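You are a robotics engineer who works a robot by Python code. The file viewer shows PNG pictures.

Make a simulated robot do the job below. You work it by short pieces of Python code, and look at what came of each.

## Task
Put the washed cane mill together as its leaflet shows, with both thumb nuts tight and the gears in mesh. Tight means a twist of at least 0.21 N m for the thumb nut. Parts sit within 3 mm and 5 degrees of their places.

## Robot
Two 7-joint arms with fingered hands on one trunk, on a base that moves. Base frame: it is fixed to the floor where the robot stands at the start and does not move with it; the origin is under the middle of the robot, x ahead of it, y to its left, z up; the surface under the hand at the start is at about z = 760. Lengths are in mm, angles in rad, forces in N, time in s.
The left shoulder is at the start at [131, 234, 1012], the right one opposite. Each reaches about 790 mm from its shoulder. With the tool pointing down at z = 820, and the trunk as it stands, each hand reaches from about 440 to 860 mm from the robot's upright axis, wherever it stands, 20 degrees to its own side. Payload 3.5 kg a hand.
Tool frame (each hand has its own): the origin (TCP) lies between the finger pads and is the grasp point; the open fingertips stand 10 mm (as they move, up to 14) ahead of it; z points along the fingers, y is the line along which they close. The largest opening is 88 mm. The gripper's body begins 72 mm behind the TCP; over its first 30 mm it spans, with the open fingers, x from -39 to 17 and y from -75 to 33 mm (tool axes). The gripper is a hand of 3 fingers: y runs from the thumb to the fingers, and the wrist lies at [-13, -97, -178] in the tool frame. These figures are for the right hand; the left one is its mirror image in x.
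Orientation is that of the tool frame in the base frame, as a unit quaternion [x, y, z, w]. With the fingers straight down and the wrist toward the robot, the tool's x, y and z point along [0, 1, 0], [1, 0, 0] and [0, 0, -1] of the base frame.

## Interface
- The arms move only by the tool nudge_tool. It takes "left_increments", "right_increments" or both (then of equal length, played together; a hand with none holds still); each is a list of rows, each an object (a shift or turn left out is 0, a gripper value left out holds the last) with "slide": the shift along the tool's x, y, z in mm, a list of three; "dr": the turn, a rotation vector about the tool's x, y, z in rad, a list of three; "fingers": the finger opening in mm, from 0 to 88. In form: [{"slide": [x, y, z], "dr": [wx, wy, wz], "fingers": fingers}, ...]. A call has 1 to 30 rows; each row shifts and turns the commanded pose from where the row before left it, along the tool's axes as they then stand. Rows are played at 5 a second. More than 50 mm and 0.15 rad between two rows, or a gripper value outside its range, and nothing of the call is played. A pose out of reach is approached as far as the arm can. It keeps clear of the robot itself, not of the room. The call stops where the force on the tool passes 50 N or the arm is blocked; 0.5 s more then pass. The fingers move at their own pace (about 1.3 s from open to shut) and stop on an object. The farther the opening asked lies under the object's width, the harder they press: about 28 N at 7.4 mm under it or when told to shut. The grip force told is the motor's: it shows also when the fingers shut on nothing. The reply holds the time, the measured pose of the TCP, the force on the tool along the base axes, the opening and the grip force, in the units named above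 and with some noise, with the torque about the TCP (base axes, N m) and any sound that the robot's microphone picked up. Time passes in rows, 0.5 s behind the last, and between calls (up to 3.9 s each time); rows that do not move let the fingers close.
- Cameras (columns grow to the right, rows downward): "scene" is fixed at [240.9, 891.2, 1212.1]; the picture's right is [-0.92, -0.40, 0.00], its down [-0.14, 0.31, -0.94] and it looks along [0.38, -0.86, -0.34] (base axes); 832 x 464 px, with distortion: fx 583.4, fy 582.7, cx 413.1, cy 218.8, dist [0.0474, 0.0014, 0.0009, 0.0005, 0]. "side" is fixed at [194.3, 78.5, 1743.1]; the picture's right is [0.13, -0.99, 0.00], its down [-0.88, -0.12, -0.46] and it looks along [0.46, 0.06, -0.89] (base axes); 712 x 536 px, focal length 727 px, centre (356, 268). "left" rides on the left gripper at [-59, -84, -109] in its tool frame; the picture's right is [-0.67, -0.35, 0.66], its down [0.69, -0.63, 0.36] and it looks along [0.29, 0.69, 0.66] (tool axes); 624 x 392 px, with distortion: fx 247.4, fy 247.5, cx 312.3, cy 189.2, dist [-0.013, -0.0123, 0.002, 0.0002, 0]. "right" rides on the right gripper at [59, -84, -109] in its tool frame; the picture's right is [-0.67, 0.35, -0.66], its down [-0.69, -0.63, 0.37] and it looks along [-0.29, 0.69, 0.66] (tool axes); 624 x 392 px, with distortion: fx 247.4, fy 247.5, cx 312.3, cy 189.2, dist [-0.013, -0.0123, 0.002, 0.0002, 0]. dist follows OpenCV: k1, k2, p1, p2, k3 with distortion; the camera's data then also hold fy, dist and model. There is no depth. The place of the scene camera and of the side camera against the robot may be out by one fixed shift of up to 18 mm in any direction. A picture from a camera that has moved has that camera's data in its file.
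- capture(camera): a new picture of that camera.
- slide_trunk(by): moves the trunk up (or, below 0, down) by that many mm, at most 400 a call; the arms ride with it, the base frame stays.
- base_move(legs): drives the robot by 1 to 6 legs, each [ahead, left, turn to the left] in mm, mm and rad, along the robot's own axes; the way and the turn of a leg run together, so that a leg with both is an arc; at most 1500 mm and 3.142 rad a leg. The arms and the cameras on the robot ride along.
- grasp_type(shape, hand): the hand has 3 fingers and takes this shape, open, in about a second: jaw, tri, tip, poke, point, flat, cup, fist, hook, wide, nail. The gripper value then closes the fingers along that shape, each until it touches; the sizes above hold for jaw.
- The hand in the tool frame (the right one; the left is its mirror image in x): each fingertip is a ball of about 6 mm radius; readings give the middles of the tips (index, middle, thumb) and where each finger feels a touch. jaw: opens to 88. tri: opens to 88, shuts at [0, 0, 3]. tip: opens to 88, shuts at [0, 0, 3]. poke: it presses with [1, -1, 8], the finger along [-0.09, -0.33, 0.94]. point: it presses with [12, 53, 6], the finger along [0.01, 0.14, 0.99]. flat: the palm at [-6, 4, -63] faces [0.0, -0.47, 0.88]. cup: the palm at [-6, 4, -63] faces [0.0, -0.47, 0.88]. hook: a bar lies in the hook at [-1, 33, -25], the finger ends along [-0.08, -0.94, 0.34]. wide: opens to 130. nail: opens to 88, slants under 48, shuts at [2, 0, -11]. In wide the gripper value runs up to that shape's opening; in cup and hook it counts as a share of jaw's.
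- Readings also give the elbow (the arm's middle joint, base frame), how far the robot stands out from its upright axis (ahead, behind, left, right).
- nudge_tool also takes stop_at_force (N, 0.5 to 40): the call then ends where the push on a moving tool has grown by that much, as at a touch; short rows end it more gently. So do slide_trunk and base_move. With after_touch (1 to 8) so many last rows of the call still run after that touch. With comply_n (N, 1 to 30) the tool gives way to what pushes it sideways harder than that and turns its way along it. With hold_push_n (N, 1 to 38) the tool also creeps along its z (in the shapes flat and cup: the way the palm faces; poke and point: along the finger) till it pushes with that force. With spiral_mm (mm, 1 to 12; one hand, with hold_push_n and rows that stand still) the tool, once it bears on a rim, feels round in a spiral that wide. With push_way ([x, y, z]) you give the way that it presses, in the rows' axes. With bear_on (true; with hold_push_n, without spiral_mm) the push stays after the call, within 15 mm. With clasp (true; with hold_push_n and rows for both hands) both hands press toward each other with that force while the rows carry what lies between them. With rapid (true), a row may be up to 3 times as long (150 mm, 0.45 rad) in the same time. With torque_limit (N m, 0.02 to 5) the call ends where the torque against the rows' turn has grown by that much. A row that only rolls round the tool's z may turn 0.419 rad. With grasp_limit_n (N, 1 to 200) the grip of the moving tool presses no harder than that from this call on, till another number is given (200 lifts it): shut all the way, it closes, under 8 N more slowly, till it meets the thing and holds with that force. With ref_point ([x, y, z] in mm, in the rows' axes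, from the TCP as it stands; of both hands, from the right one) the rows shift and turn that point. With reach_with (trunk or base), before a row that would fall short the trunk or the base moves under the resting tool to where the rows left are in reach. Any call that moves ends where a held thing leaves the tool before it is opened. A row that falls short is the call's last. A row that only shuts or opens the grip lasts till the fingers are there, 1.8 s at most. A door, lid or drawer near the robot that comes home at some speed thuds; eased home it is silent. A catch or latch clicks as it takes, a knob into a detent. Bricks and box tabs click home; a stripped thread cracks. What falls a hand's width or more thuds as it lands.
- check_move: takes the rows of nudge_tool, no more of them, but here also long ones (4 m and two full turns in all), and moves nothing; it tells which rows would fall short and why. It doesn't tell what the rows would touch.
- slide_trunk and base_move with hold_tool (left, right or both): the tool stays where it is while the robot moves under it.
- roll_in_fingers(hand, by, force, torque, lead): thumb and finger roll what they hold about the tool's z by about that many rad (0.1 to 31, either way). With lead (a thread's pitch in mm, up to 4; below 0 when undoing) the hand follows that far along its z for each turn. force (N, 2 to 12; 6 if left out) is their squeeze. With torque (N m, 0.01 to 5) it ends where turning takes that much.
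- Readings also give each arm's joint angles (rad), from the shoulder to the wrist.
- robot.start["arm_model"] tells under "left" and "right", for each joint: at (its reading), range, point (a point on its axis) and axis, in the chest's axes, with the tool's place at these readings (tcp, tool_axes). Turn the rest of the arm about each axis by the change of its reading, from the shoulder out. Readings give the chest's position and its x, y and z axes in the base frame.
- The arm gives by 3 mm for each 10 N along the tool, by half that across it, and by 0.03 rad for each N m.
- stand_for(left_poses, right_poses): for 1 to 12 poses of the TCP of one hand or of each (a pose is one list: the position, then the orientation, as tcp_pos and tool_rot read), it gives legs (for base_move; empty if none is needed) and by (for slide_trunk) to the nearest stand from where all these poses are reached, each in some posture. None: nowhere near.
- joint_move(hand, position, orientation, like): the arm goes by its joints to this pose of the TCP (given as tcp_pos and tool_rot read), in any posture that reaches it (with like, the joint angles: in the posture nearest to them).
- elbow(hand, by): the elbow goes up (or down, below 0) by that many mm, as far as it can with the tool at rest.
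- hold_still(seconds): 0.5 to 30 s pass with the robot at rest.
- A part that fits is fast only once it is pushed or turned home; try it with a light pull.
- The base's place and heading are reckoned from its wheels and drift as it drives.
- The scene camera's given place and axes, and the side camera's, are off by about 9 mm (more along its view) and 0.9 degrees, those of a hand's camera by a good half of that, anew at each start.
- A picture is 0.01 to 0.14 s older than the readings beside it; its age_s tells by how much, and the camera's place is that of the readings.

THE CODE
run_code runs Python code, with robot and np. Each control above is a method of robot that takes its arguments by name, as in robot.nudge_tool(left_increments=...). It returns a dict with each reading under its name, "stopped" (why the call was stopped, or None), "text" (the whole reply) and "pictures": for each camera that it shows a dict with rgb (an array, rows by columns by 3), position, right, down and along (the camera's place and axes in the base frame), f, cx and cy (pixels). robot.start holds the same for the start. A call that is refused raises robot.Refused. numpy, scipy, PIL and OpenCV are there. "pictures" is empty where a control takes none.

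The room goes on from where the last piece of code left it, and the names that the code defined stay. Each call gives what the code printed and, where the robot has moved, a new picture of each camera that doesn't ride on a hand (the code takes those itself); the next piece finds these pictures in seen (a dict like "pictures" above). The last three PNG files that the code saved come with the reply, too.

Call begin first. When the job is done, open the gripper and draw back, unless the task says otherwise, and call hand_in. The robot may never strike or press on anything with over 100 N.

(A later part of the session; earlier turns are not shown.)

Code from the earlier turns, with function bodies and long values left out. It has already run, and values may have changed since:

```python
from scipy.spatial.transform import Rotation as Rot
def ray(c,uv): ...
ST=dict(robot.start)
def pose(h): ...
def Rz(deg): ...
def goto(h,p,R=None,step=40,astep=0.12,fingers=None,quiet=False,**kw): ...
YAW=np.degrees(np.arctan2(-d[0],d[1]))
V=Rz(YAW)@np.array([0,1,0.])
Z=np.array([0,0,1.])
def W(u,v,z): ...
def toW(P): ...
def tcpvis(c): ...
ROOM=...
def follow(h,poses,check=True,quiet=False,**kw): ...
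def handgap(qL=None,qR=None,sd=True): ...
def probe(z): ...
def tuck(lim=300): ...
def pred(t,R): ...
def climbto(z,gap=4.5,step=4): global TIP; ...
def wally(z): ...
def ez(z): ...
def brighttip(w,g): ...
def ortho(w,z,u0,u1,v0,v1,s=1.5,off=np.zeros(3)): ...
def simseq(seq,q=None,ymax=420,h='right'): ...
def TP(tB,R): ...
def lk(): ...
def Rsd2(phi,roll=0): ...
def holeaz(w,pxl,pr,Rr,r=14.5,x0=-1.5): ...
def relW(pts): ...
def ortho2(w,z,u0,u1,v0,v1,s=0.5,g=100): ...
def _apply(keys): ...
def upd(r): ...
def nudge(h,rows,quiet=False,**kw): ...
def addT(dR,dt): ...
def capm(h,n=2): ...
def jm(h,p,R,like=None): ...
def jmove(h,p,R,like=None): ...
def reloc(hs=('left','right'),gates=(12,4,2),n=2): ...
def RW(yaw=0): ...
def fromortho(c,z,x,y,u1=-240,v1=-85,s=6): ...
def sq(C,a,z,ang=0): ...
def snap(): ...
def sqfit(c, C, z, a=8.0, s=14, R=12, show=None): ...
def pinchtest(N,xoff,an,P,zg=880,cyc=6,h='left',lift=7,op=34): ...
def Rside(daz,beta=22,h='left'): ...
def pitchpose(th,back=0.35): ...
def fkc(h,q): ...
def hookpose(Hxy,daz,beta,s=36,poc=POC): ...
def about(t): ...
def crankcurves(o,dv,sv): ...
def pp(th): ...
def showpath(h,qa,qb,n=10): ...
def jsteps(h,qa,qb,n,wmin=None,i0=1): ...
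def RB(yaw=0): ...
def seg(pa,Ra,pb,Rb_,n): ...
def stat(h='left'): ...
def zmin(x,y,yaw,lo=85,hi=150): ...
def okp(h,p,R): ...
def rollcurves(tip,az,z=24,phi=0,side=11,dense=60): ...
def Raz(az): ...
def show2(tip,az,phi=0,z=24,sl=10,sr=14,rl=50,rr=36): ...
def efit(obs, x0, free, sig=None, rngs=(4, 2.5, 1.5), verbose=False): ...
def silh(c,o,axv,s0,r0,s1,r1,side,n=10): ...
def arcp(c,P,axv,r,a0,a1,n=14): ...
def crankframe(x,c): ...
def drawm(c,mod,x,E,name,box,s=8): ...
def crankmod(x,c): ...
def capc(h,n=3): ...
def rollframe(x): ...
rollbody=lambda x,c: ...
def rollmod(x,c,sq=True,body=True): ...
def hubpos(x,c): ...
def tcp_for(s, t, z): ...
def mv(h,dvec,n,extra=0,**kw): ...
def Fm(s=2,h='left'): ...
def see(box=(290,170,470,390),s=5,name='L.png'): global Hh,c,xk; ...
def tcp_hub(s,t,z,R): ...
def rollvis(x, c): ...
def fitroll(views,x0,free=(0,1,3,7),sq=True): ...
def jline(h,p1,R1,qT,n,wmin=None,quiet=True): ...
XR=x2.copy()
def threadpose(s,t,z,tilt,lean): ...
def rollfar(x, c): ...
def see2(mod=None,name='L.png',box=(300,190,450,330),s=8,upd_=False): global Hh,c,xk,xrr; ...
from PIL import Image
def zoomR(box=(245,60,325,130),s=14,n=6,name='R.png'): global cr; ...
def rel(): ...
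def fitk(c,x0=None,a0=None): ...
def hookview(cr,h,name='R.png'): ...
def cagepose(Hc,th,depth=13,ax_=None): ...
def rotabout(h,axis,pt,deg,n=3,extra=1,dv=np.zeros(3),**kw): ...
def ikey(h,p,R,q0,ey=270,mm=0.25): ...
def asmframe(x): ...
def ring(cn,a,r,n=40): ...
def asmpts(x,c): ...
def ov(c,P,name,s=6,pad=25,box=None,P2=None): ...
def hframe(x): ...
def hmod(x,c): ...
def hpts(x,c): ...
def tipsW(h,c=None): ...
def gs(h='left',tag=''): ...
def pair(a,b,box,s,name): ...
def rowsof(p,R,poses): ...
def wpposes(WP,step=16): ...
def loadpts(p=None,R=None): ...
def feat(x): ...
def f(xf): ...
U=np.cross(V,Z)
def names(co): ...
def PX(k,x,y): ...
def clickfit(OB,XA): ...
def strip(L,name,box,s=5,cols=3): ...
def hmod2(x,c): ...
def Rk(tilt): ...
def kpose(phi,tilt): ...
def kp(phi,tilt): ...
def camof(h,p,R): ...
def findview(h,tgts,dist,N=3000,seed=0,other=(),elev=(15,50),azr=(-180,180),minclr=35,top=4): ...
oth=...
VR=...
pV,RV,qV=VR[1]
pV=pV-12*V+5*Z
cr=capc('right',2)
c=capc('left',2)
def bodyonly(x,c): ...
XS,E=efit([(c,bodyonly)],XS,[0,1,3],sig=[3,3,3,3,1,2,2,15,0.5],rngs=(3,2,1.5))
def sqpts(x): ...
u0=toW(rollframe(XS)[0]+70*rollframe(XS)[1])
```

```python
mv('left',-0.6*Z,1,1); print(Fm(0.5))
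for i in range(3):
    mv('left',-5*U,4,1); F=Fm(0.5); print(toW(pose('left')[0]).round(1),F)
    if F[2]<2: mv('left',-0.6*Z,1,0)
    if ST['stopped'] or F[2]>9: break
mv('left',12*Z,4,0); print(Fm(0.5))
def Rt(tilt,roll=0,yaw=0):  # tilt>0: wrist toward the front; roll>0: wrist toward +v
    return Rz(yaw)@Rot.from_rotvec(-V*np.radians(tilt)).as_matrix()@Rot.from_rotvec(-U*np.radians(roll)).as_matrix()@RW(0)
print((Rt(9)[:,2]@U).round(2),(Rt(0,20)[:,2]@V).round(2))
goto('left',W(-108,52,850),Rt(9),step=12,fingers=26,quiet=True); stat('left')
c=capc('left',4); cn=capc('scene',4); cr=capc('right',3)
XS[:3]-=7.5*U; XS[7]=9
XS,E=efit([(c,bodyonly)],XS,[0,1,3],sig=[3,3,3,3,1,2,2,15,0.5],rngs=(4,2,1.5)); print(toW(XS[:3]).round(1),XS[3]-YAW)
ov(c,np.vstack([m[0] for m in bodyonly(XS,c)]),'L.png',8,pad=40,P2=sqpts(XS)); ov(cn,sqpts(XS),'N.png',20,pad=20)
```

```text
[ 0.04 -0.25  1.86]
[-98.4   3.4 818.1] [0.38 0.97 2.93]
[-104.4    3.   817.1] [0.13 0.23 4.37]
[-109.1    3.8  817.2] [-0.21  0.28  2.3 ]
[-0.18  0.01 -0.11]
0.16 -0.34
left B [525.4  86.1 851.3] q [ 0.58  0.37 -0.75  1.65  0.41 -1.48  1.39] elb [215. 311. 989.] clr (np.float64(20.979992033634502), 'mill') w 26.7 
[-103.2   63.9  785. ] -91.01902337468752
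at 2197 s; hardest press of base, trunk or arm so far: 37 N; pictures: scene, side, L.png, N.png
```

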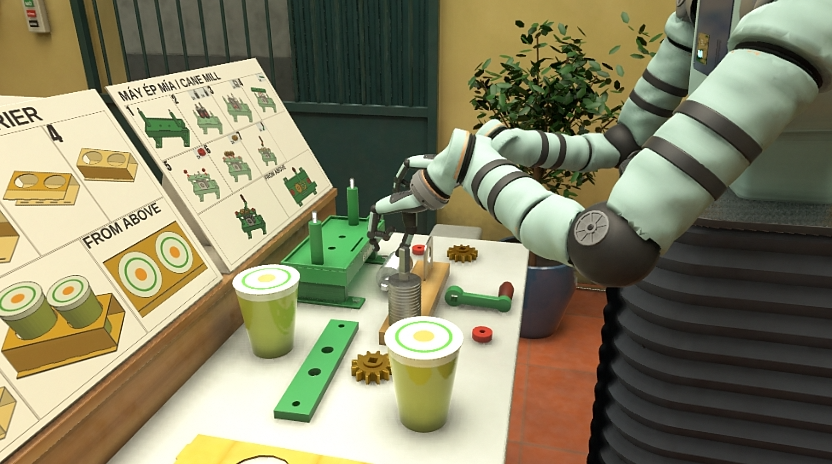

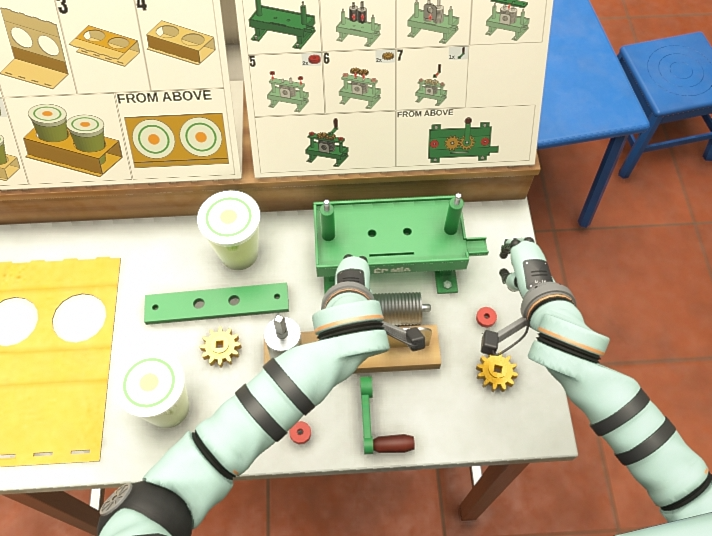

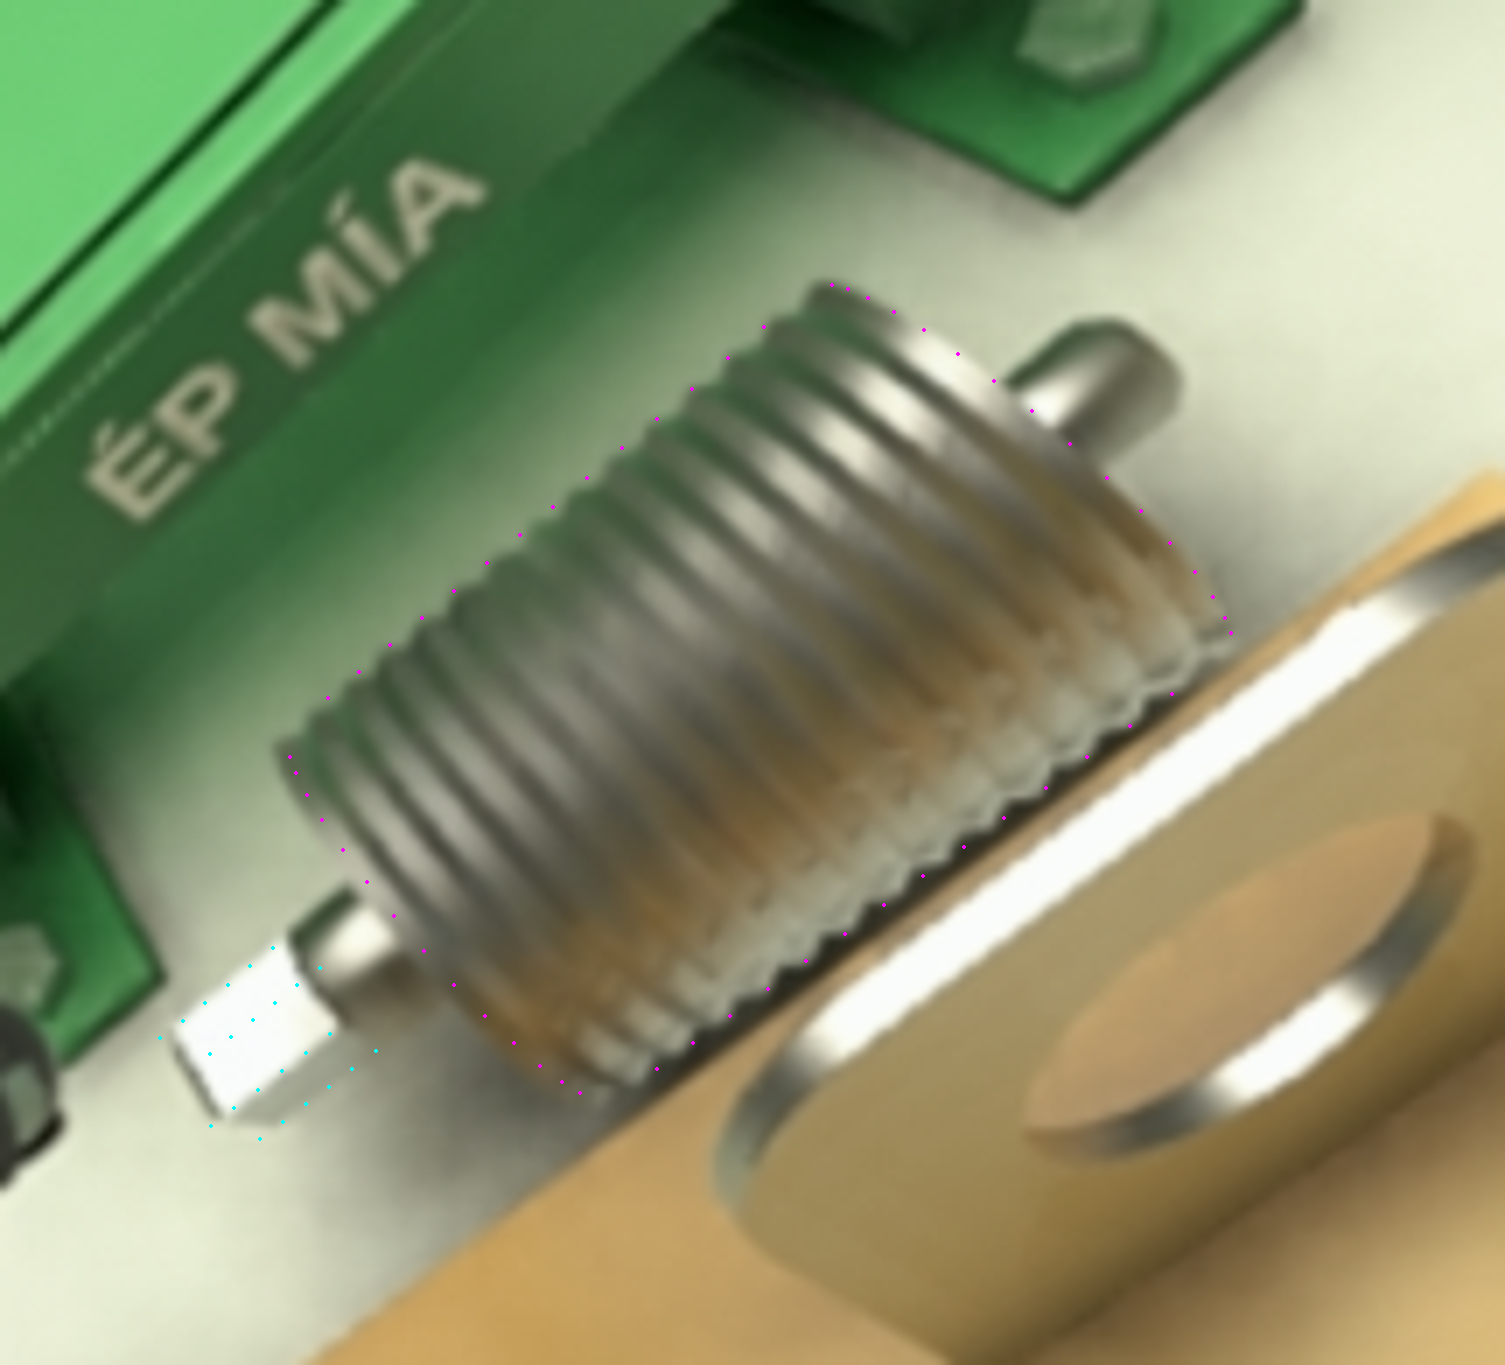

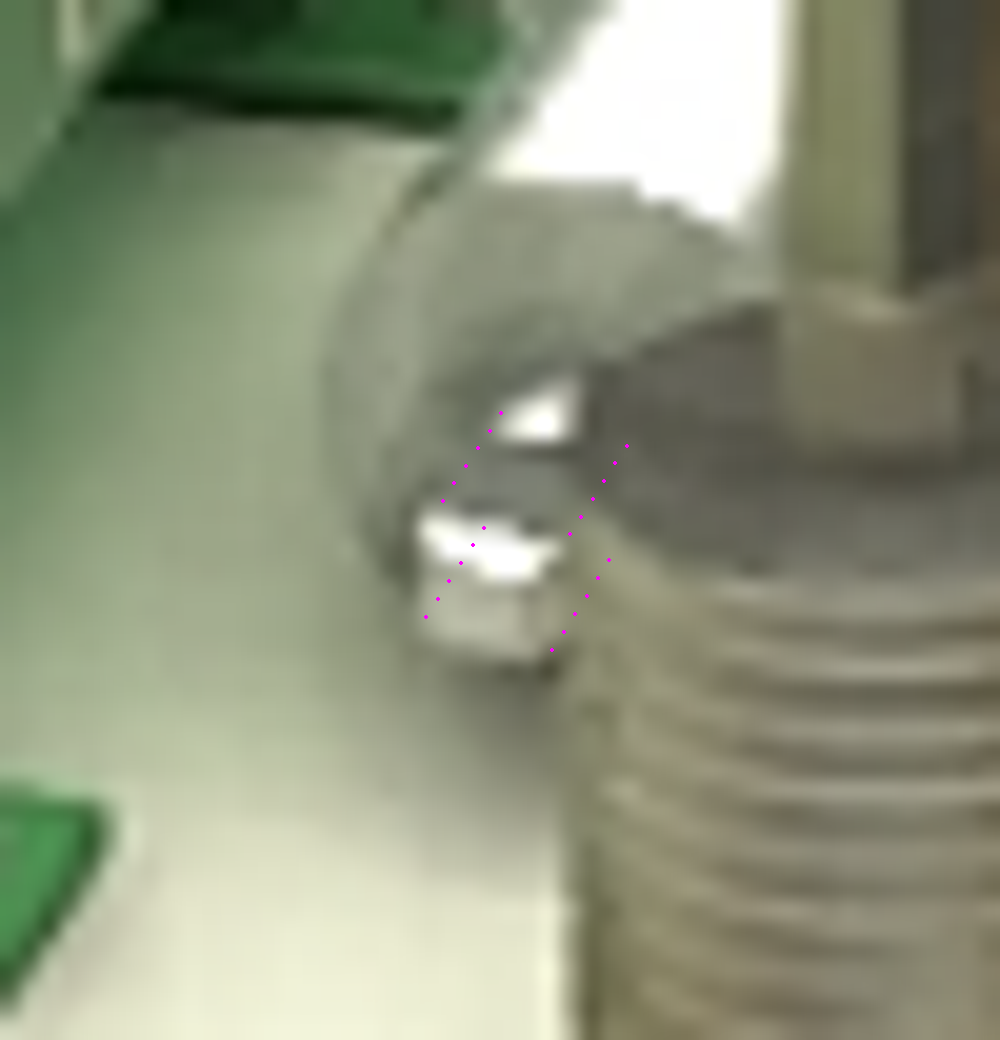

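```python
oS,aS,lS=rollframe(XS); RP=Rt(9,0,XS[3]-YAW+90); print((RP[:,0]@aS).round(3))
pP=oS+12.3*aS-2.4*RP[:,2]; pP[2]-=0.3
pv,Rv=tcpvis(c); print('vis-pose',(pv-pose('left')[0]).round(1))
goto('left',pP+22*Z,RP,step=10,fingers=23,quiet=True); print(ST['stopped'],ST['left_touch'])
c=capc('left',3); XS,E=efit([(c,bodyonly)],XS,[0,1,3],sig=[3,3,3,3,1,2,2,15,0.5],rngs=(4,2,1.5)); print(toW(XS[:3]).round(1),XS[3]-YAW)
oS,aS,lS=rollframe(XS); pP=oS+12.3*aS-2.4*RP[:,2]; pP[2]-=0.3
pv,Rv=tcpvis(c); d=pP-pv; d[2]=pP[2]-pose('left')[0][2]; mv('left',d,10,0,stop_at_force=3); print(ST['stopped'],ST['left_touch'],Fm(0.6),toW(pose('left')[0]).round(1),toW(pP).round(1))
c=capc('left',4); cn=capc('scene',4); XS,E=efit([(c,bodyonly)],XS,[0,1,3],sig=[3,3,3,3,1,2,2,15,0.5],rngs=(4,2,1.5)); print(toW(XS[:3]).round(1),XS[3]-YAW)
oS,aS,lS=rollframe(XS); pv,Rv=tcpvis(c); print('square pt in tool',(Rv.T@(oS+12.3*aS-pv)).round(1),(Rv.T@aS).round(3),ST['left_fingertips'])
ov(c,sqpts(XS),'L.png',10,pad=45,P2=tipsW('left',c)); ov(cn,sqpts(XS),'N.png',14,pad=35,P2=tipsW('left',c))
```

```text
-1.0
vis-pose [0.9 0.8 0.3]
None None
[-107.    62.7  785. ] -89.5717347652114
None [None, None, [-0.2, -24.4, 2.4]] [-0.46  1.61  1.13] [-106.8   51.1  788.4] [-107.3   50.5  787.1]
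[-104.8   62.2  785. ] -91.67889189774178
square pt in tool [-2.9  0.8  3.6] [-1.   -0.01 -0.  ] [[-0.3, 16.0, 3.7], [7.4, -2.9, -39.7], [0.4, -17.5, 4.0]]
at 2201 s; hardest press of base, trunk or arm so far: 37 N; pictures: scene, side, L.png, N.png
```

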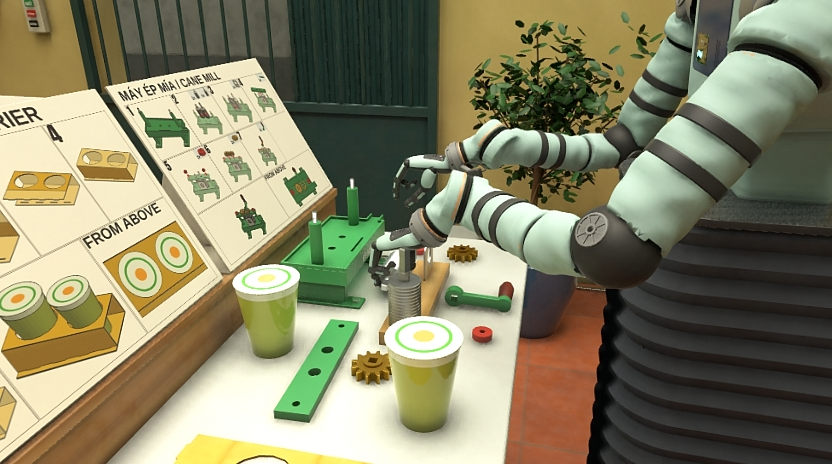

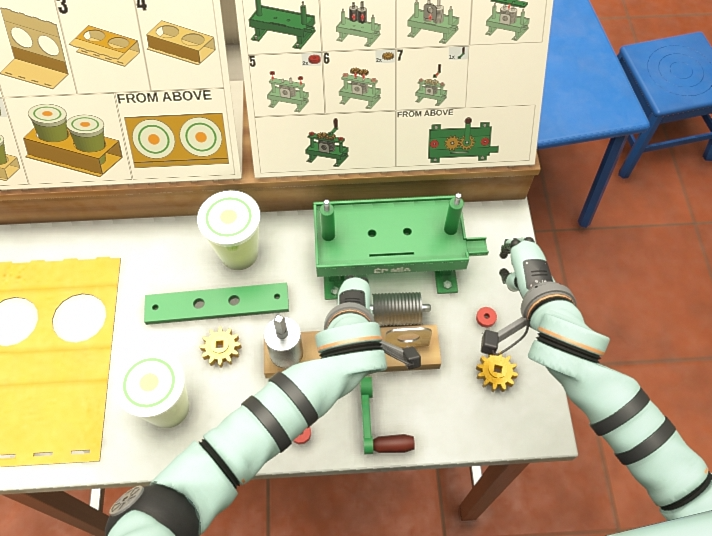

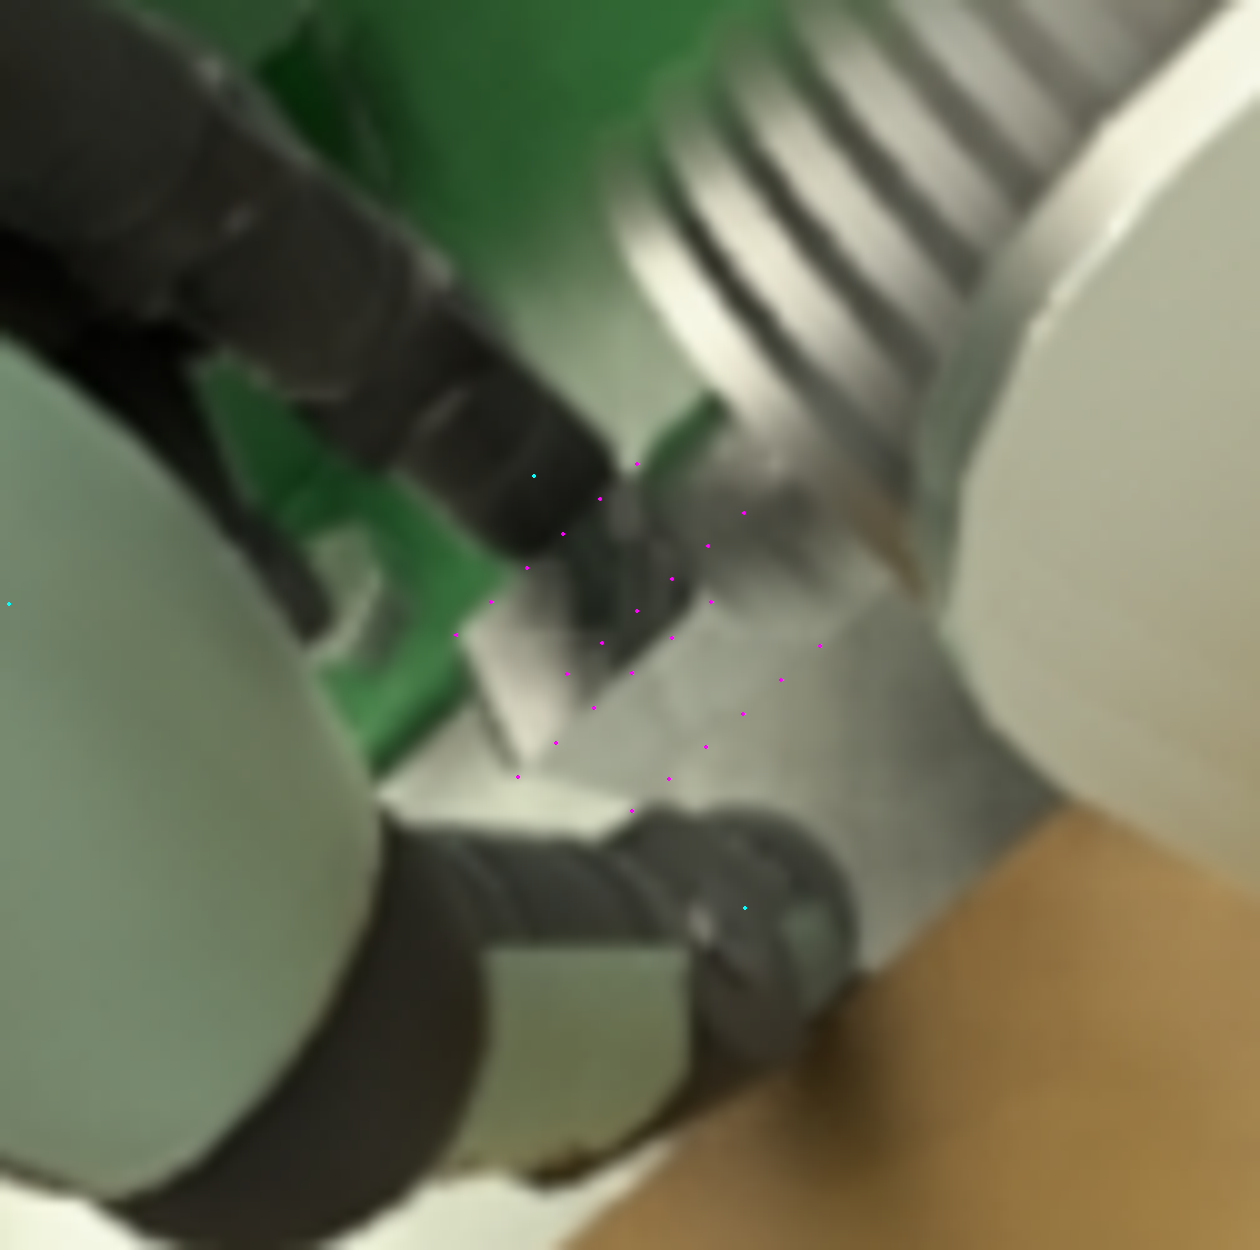

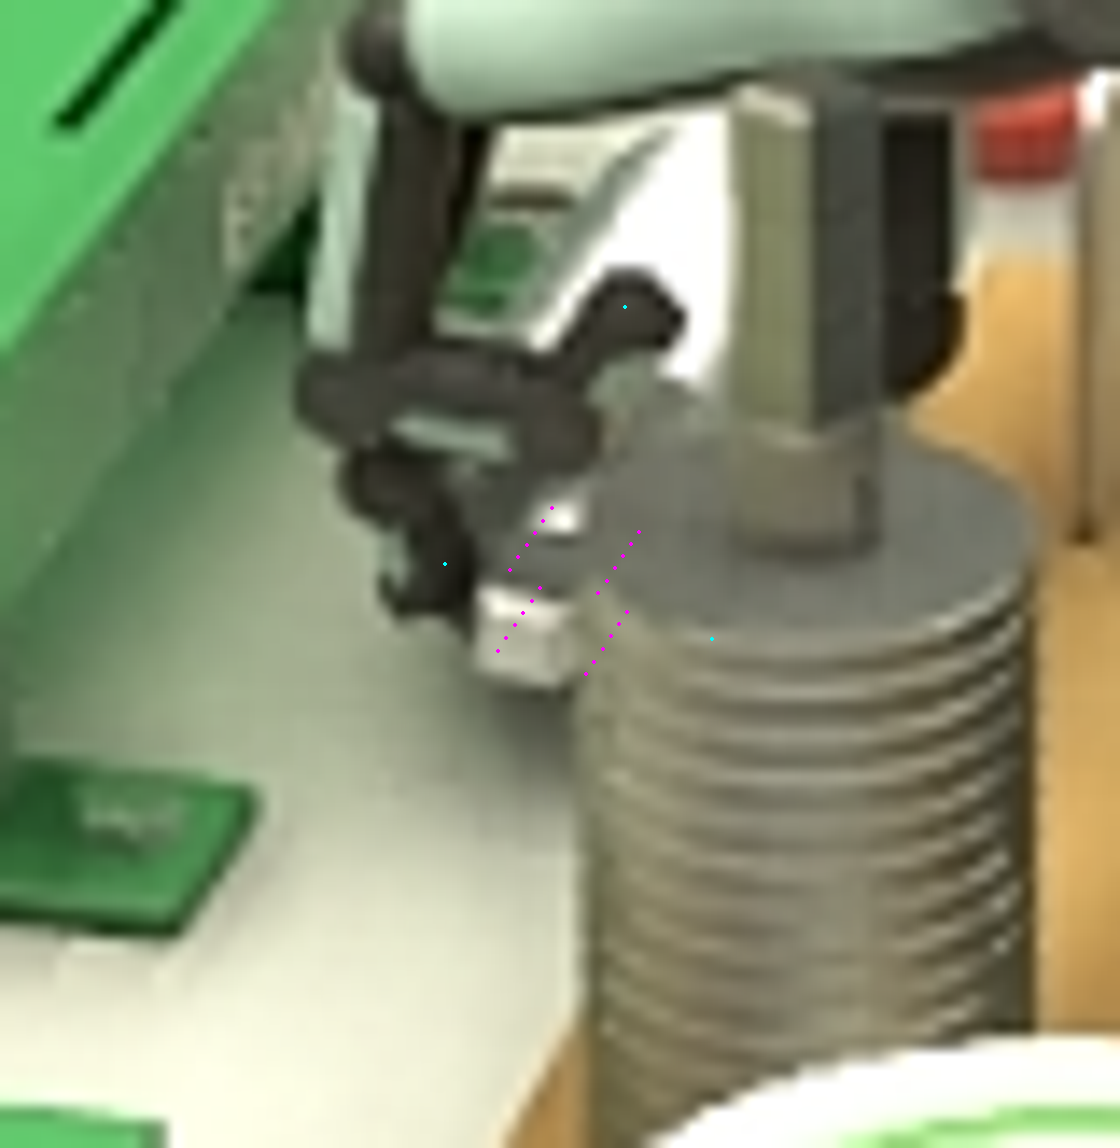

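```python
nudge('left',[{'fingers':19},{'slide':[-1.3,0.5,0.5]},{'slide':[-1.3,0.5,0.6]},{},{}],quiet=True); print(Fm(0.6),ST['left_touch'],toW(pose('left')[0]).round(1))
def sqmod(x,c):
    o,ax,la=rollframe(x); im=c['rgb'].astype(float); ph=np.radians(x[7]); n1=np.cos(ph)*Z-np.sin(ph)*la; n2=np.sin(ph)*Z+np.cos(ph)*la
    return [(np.array([o+s*ax+5.5*(n1+n2) for s in np.linspace(4,8,4)]),im,15),(np.array([o+s*ax+5.5*(n1-n2) for s in np.linspace(9,17,6)]),im,15),
            (np.array([o+3*ax+5.5*n1+t*n2 for t in np.linspace(-4,4,6)]),im,15),(arcp(c,o+35*ax,ax,23.3,-35,35,8),im,15)]
c=capc('left',4); XS,E=efit([(c,sqmod)],XS,[0,1],sig=[3,3,3,3,1,2,2,15,0.5],rngs=(2.5,1.5)); print(toW(XS[:3]).round(1))
oS,aS,lS=rollframe(XS); pv,Rv=tcpvis(c); print('square pt in tool',(Rv.T@(oS+12.3*aS-pv)).round(1))
bq=ov(c,sqpts(XS),'L0.png',10,pad=35,P2=tipsW('left',c))
nudge('left',[{'fingers':0},{},{},{},{}],quiet=True,grasp_limit_n=4); gs()
c=capc('left',4); ov(c,sqpts(XS),'L.png',10,box=bq,P2=tipsW('left',c))
```

```text
[0.02 0.12 0.16] None [-106.    49.   786.7]
[-100.3   62.8  785. ]
square pt in tool [-0.   3.7  3.3]
 z 786.5 w 13.7 gf 3.4 [[0.1, 13.6, 3.0], [7.3, -2.8, -45.8], [-0.1, -6.2, 1.4]] [[0.1, 10.5, 3.4], None, [-0.2, -0.8, 2.2]] [-0.2  0.1 -0.1]
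at 2206 s; hardest press of base, trunk or arm so far: 37 N; pictures: scene, side, L0.png, L.png
```

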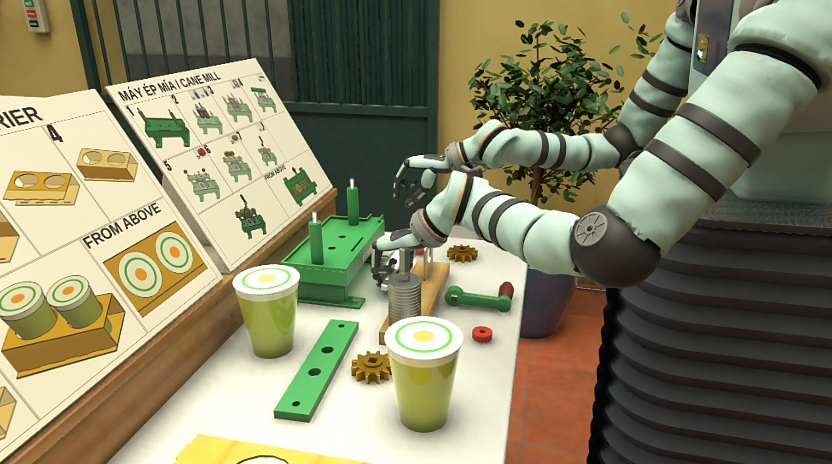

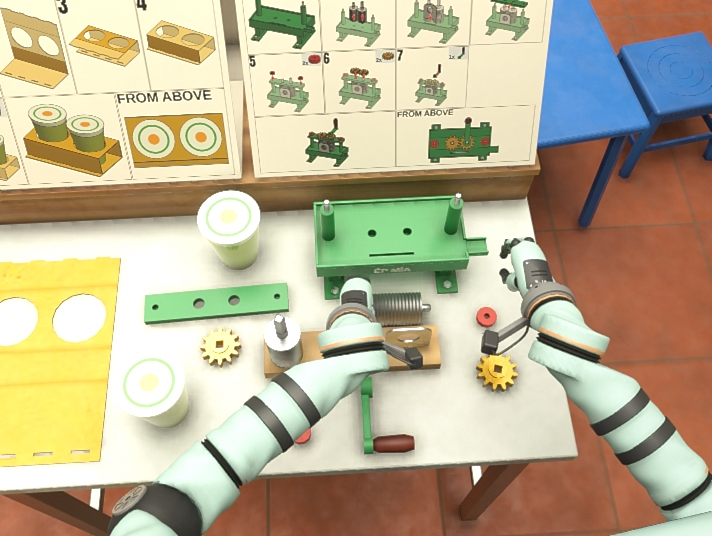

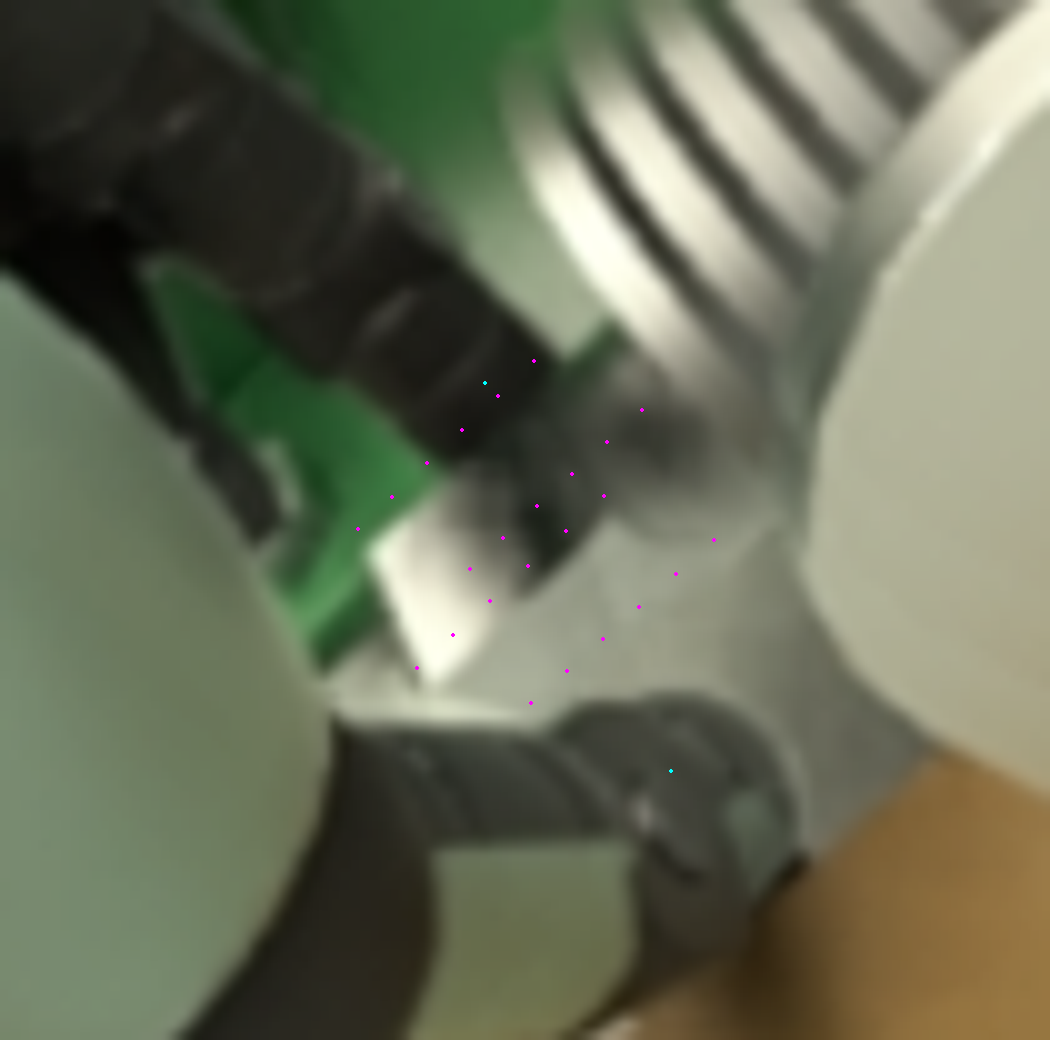

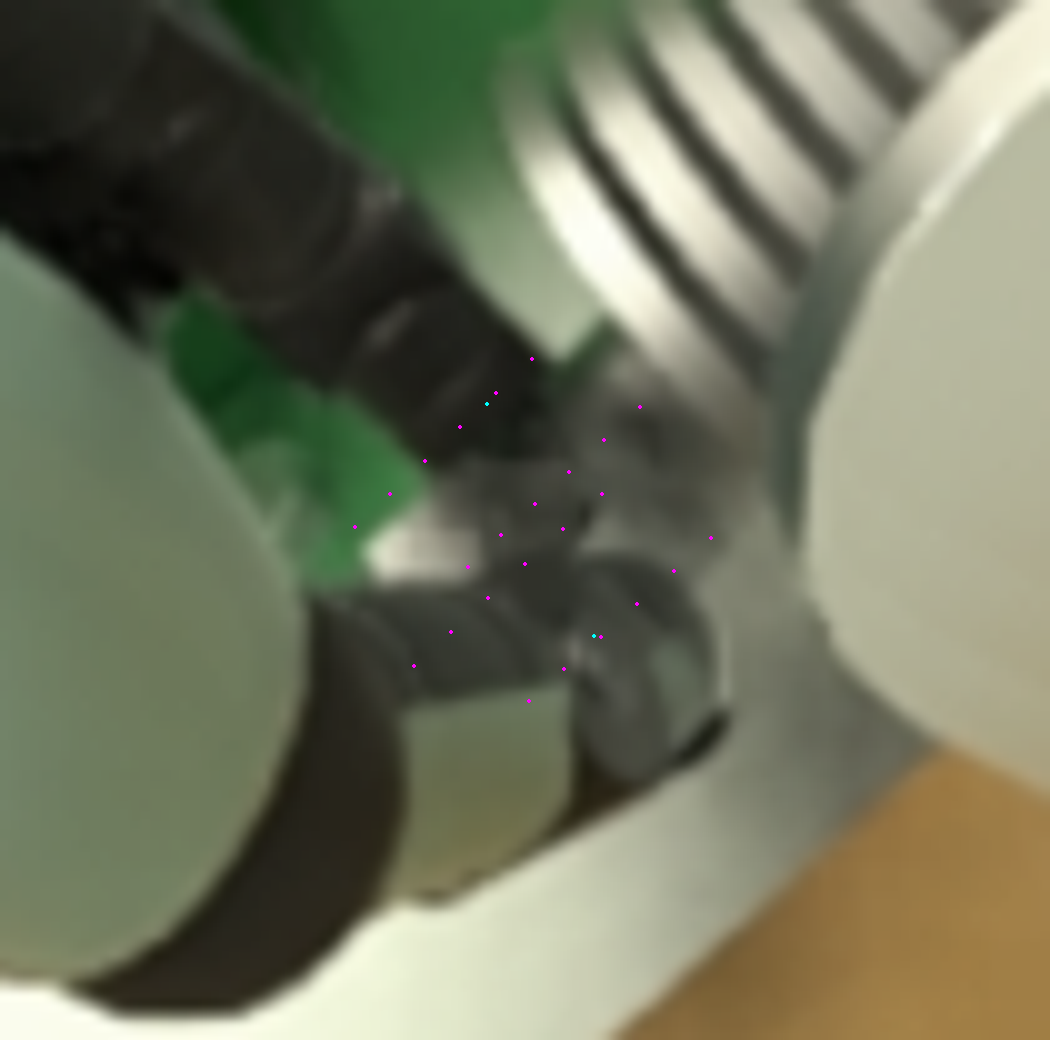

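```python
nudge('left',[{'fingers':21},{},{'slide':[0,2,0]},{'slide':[0,2,0]},{},{}],quiet=True); print(Fm(0.6),ST['left_touch'],toW(pose('left')[0]).round(1))
c=capc('left',4); ov(c,sqpts(XS),'L0.png',10,box=bq,P2=tipsW('left',c))
nudge('left',[{'fingers':0},{},{},{},{}],quiet=True,grasp_limit_n=4); gs()
for gl in (12,21):
    if ST['stopped'] or ST['left_grip_width']<8: break
    nudge('left',[{'fingers':0},{},{},{},{}],quiet=True,grasp_limit_n=gl); gs()
c=capc('left',4); cn=capc('scene',6); ov(c,sqpts(XS),'L.png',10,box=bq,P2=tipsW('left',c)); ov(cn,sqpts(XS),'N.png',20,pad=20,P2=tipsW('left',c))
```

```text
[0.35 0.27 0.13] None [-100.4   47.6  787.5]
 z 787.5 w 7.5 gf 3.7 [[-1.2, 9.8, 3.8], [6.9, -3.2, -44.8], [0.5, -9.2, 2.4]] [[-0.9, 6.1, 3.9], None, [1.0, -4.8, 2.1]] [-0.5  0.3  0.1]
at 2211 s; hardest press of base, trunk or arm so far: 37 N; pictures: scene, side, L0.png, L.png, N.png
```

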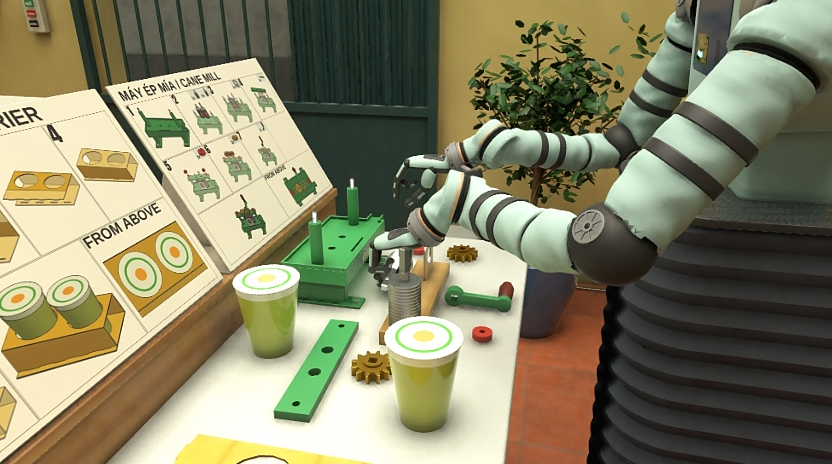

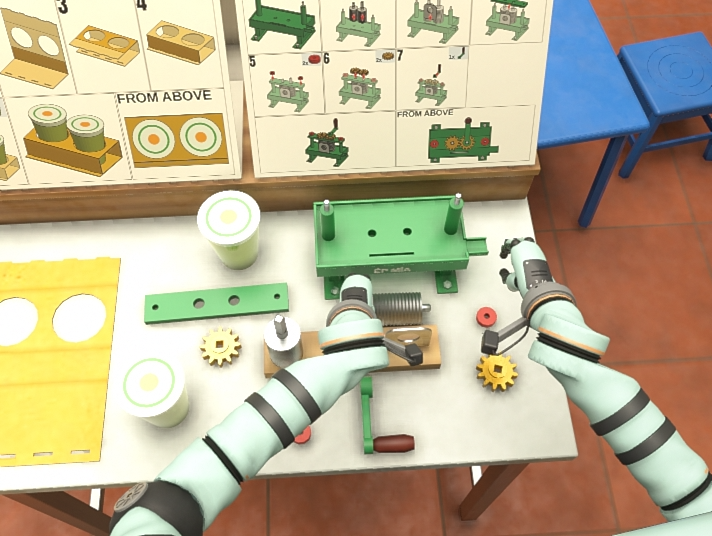

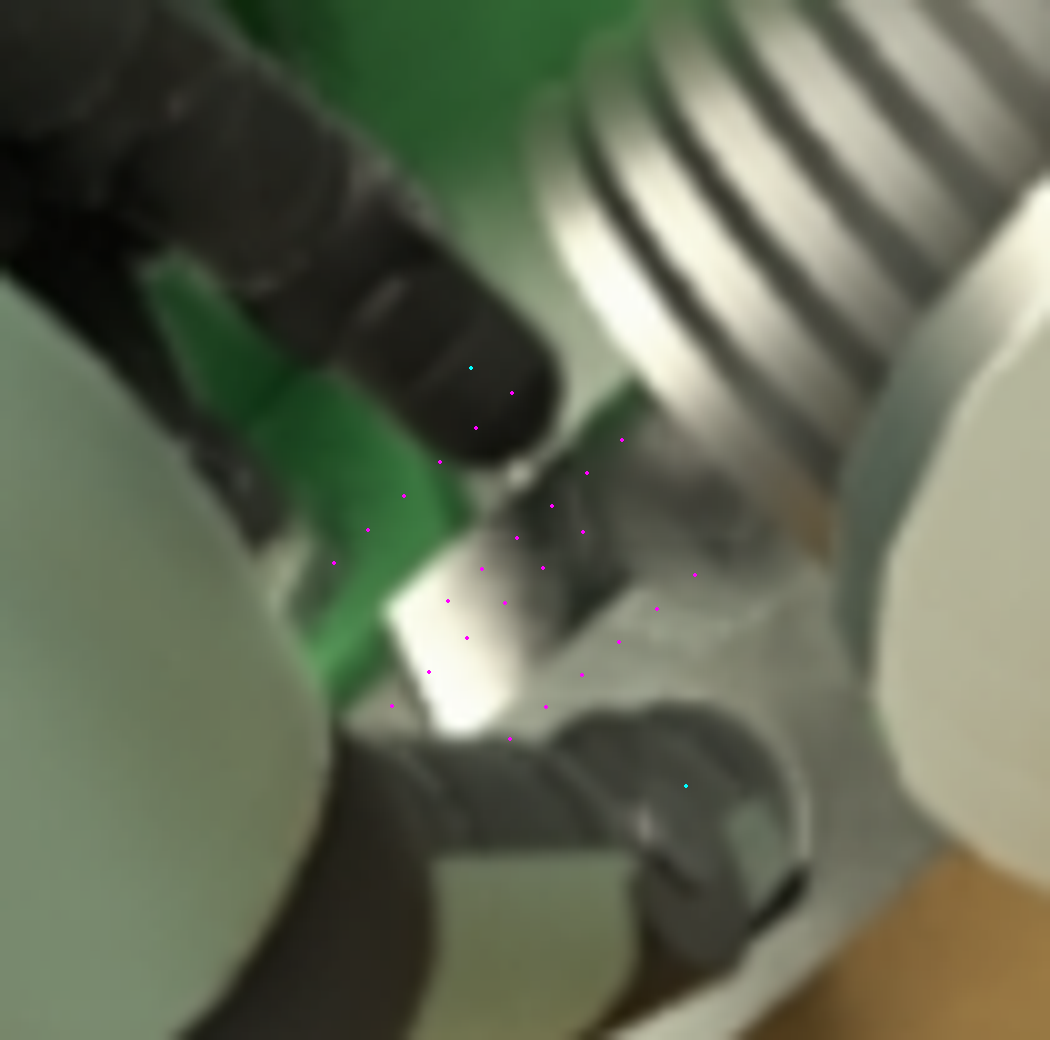

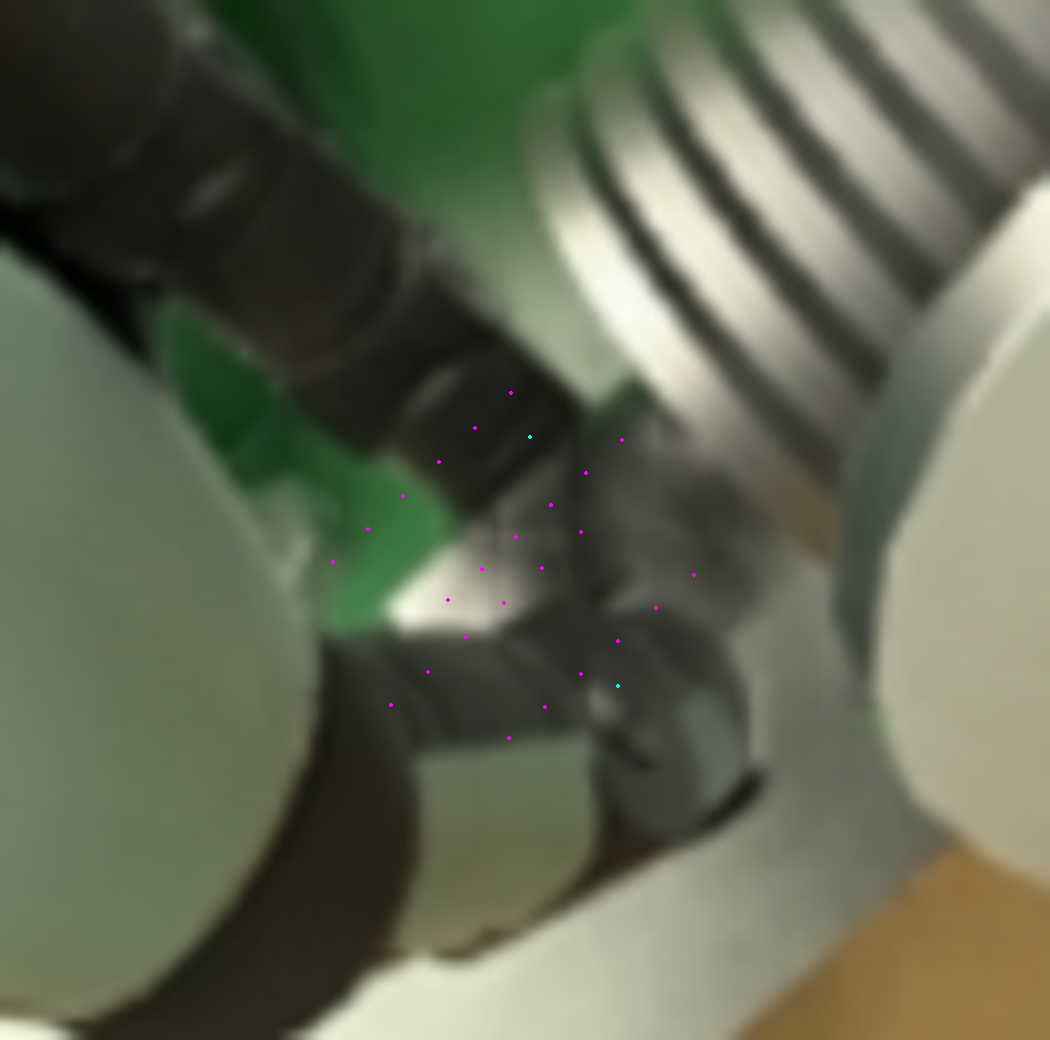

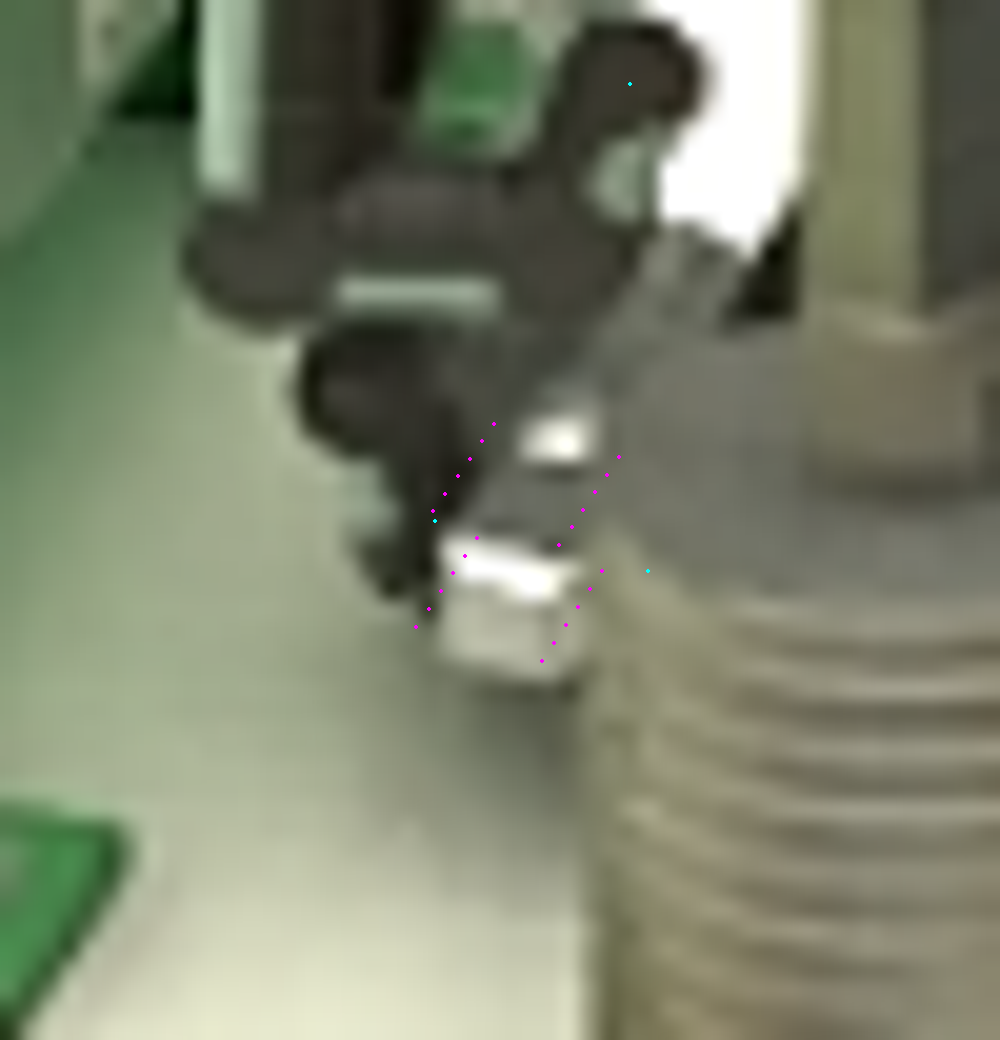

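```python
pv,Rv=tcpvis(c)
def rayT(c,px,box,s=10):
    pv,Rv=tcpvis(c); d=ray(c,np.array(px,float)/s+box[:2]-0.5); return Rv.T@(c['position']-pv),Rv.T@d
def ony(c,px,box,y,s=10):
    C,d=rayT(c,px,box,s); return (C+d*(y-C[1])/d[1]).round(1)
for yb in (0.65,-0.8):
    print('far top corner',ony(c,(385,608),bq,yb+5.5),'near top corner',ony(c,(445,740),bq,yb-5.5),'near top at shoulder',ony(c,(640,588),bq,yb-5.5))
print('index ball (open pic)',ony(c,(482,385),bq,16.0),'index ball now',ony(c,(528,452),bq,9.8),'thumb ball',ony(c,(662,695),bq,-9.2))
```

```text
far top corner [12.5  6.2  1.6] near top corner [11.9 -4.8  0.9] near top at shoulder [-3.5 -4.8  2.9]
far top corner [11.4  4.7 -0.2] near top corner [10.6 -6.3 -1.2] near top at shoulder [-4.5 -6.3  0.8]
index ball (open pic) [ 0.4 16.   4.2] index ball now [-0.1  9.8  4.8] thumb ball [ 0.1 -9.2  6.3]
at 2211 s; hardest press of base, trunk or arm so far: 37 N; pictures: none, as the robot has not moved
```

```python
nudge('left',[{'fingers':18},{},{'slide':[0.8,0.3,1.6]},{},{}],quiet=True); print(Fm(0.6),ST['left_touch'],toW(pose('left')[0]).round(1))
c=capc('left',4); ov(c,sqpts(XS),'L0.png',10,box=bq,P2=tipsW('left',c))
for gl in (4,12,21):
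    nudge('left',[{'fingers':0},{},{},{},{}],quiet=True,grasp_limit_n=gl); gs()
    if ST['stopped'] or ST['left_grip_width']<4.5: break
c=capc('left',4); ov(c,sqpts(XS),'L.png',10,box=bq,P2=tipsW('left',c))
```

```text
[ 0.23  0.08 -0.12] None [-102.2   48.8  785.1]
 z 785.0 w 7.3 gf 4.1 [[-1.5, 8.8, 3.5], [6.8, -3.2, -45.2], [-0.2, -11.2, 2.7]] [[-0.5, 4.6, 3.2], None, [-0.6, -6.4, 1.8]] [0.3 0.2 0.2] 
 z 785.0 w 6.2 gf 12.0 [[-1.6, 7.9, 3.4], [7.1, -2.2, -49.3], [0.1, -9.4, 2.2]] [[-1.1, 5.2, 2.8], None, [0.1, -5.8, 1.5]] [ 1.  -0.6  0. ] 
 z 784.9 w 5.4 gf 21.2 [[-1.6, 7.9, 3.4], [7.1, -2.2, -49.3], [0.3, -9.5, 1.8]] [[-1.1, 4.1, 2.8], None, [0.3, -6.7, 1.1]] [ 0.5 -0.3 -0.1]
at 2217 s; hardest press of base, trunk or arm so far: 37 N; pictures: scene, side, L0.png, L.png
```

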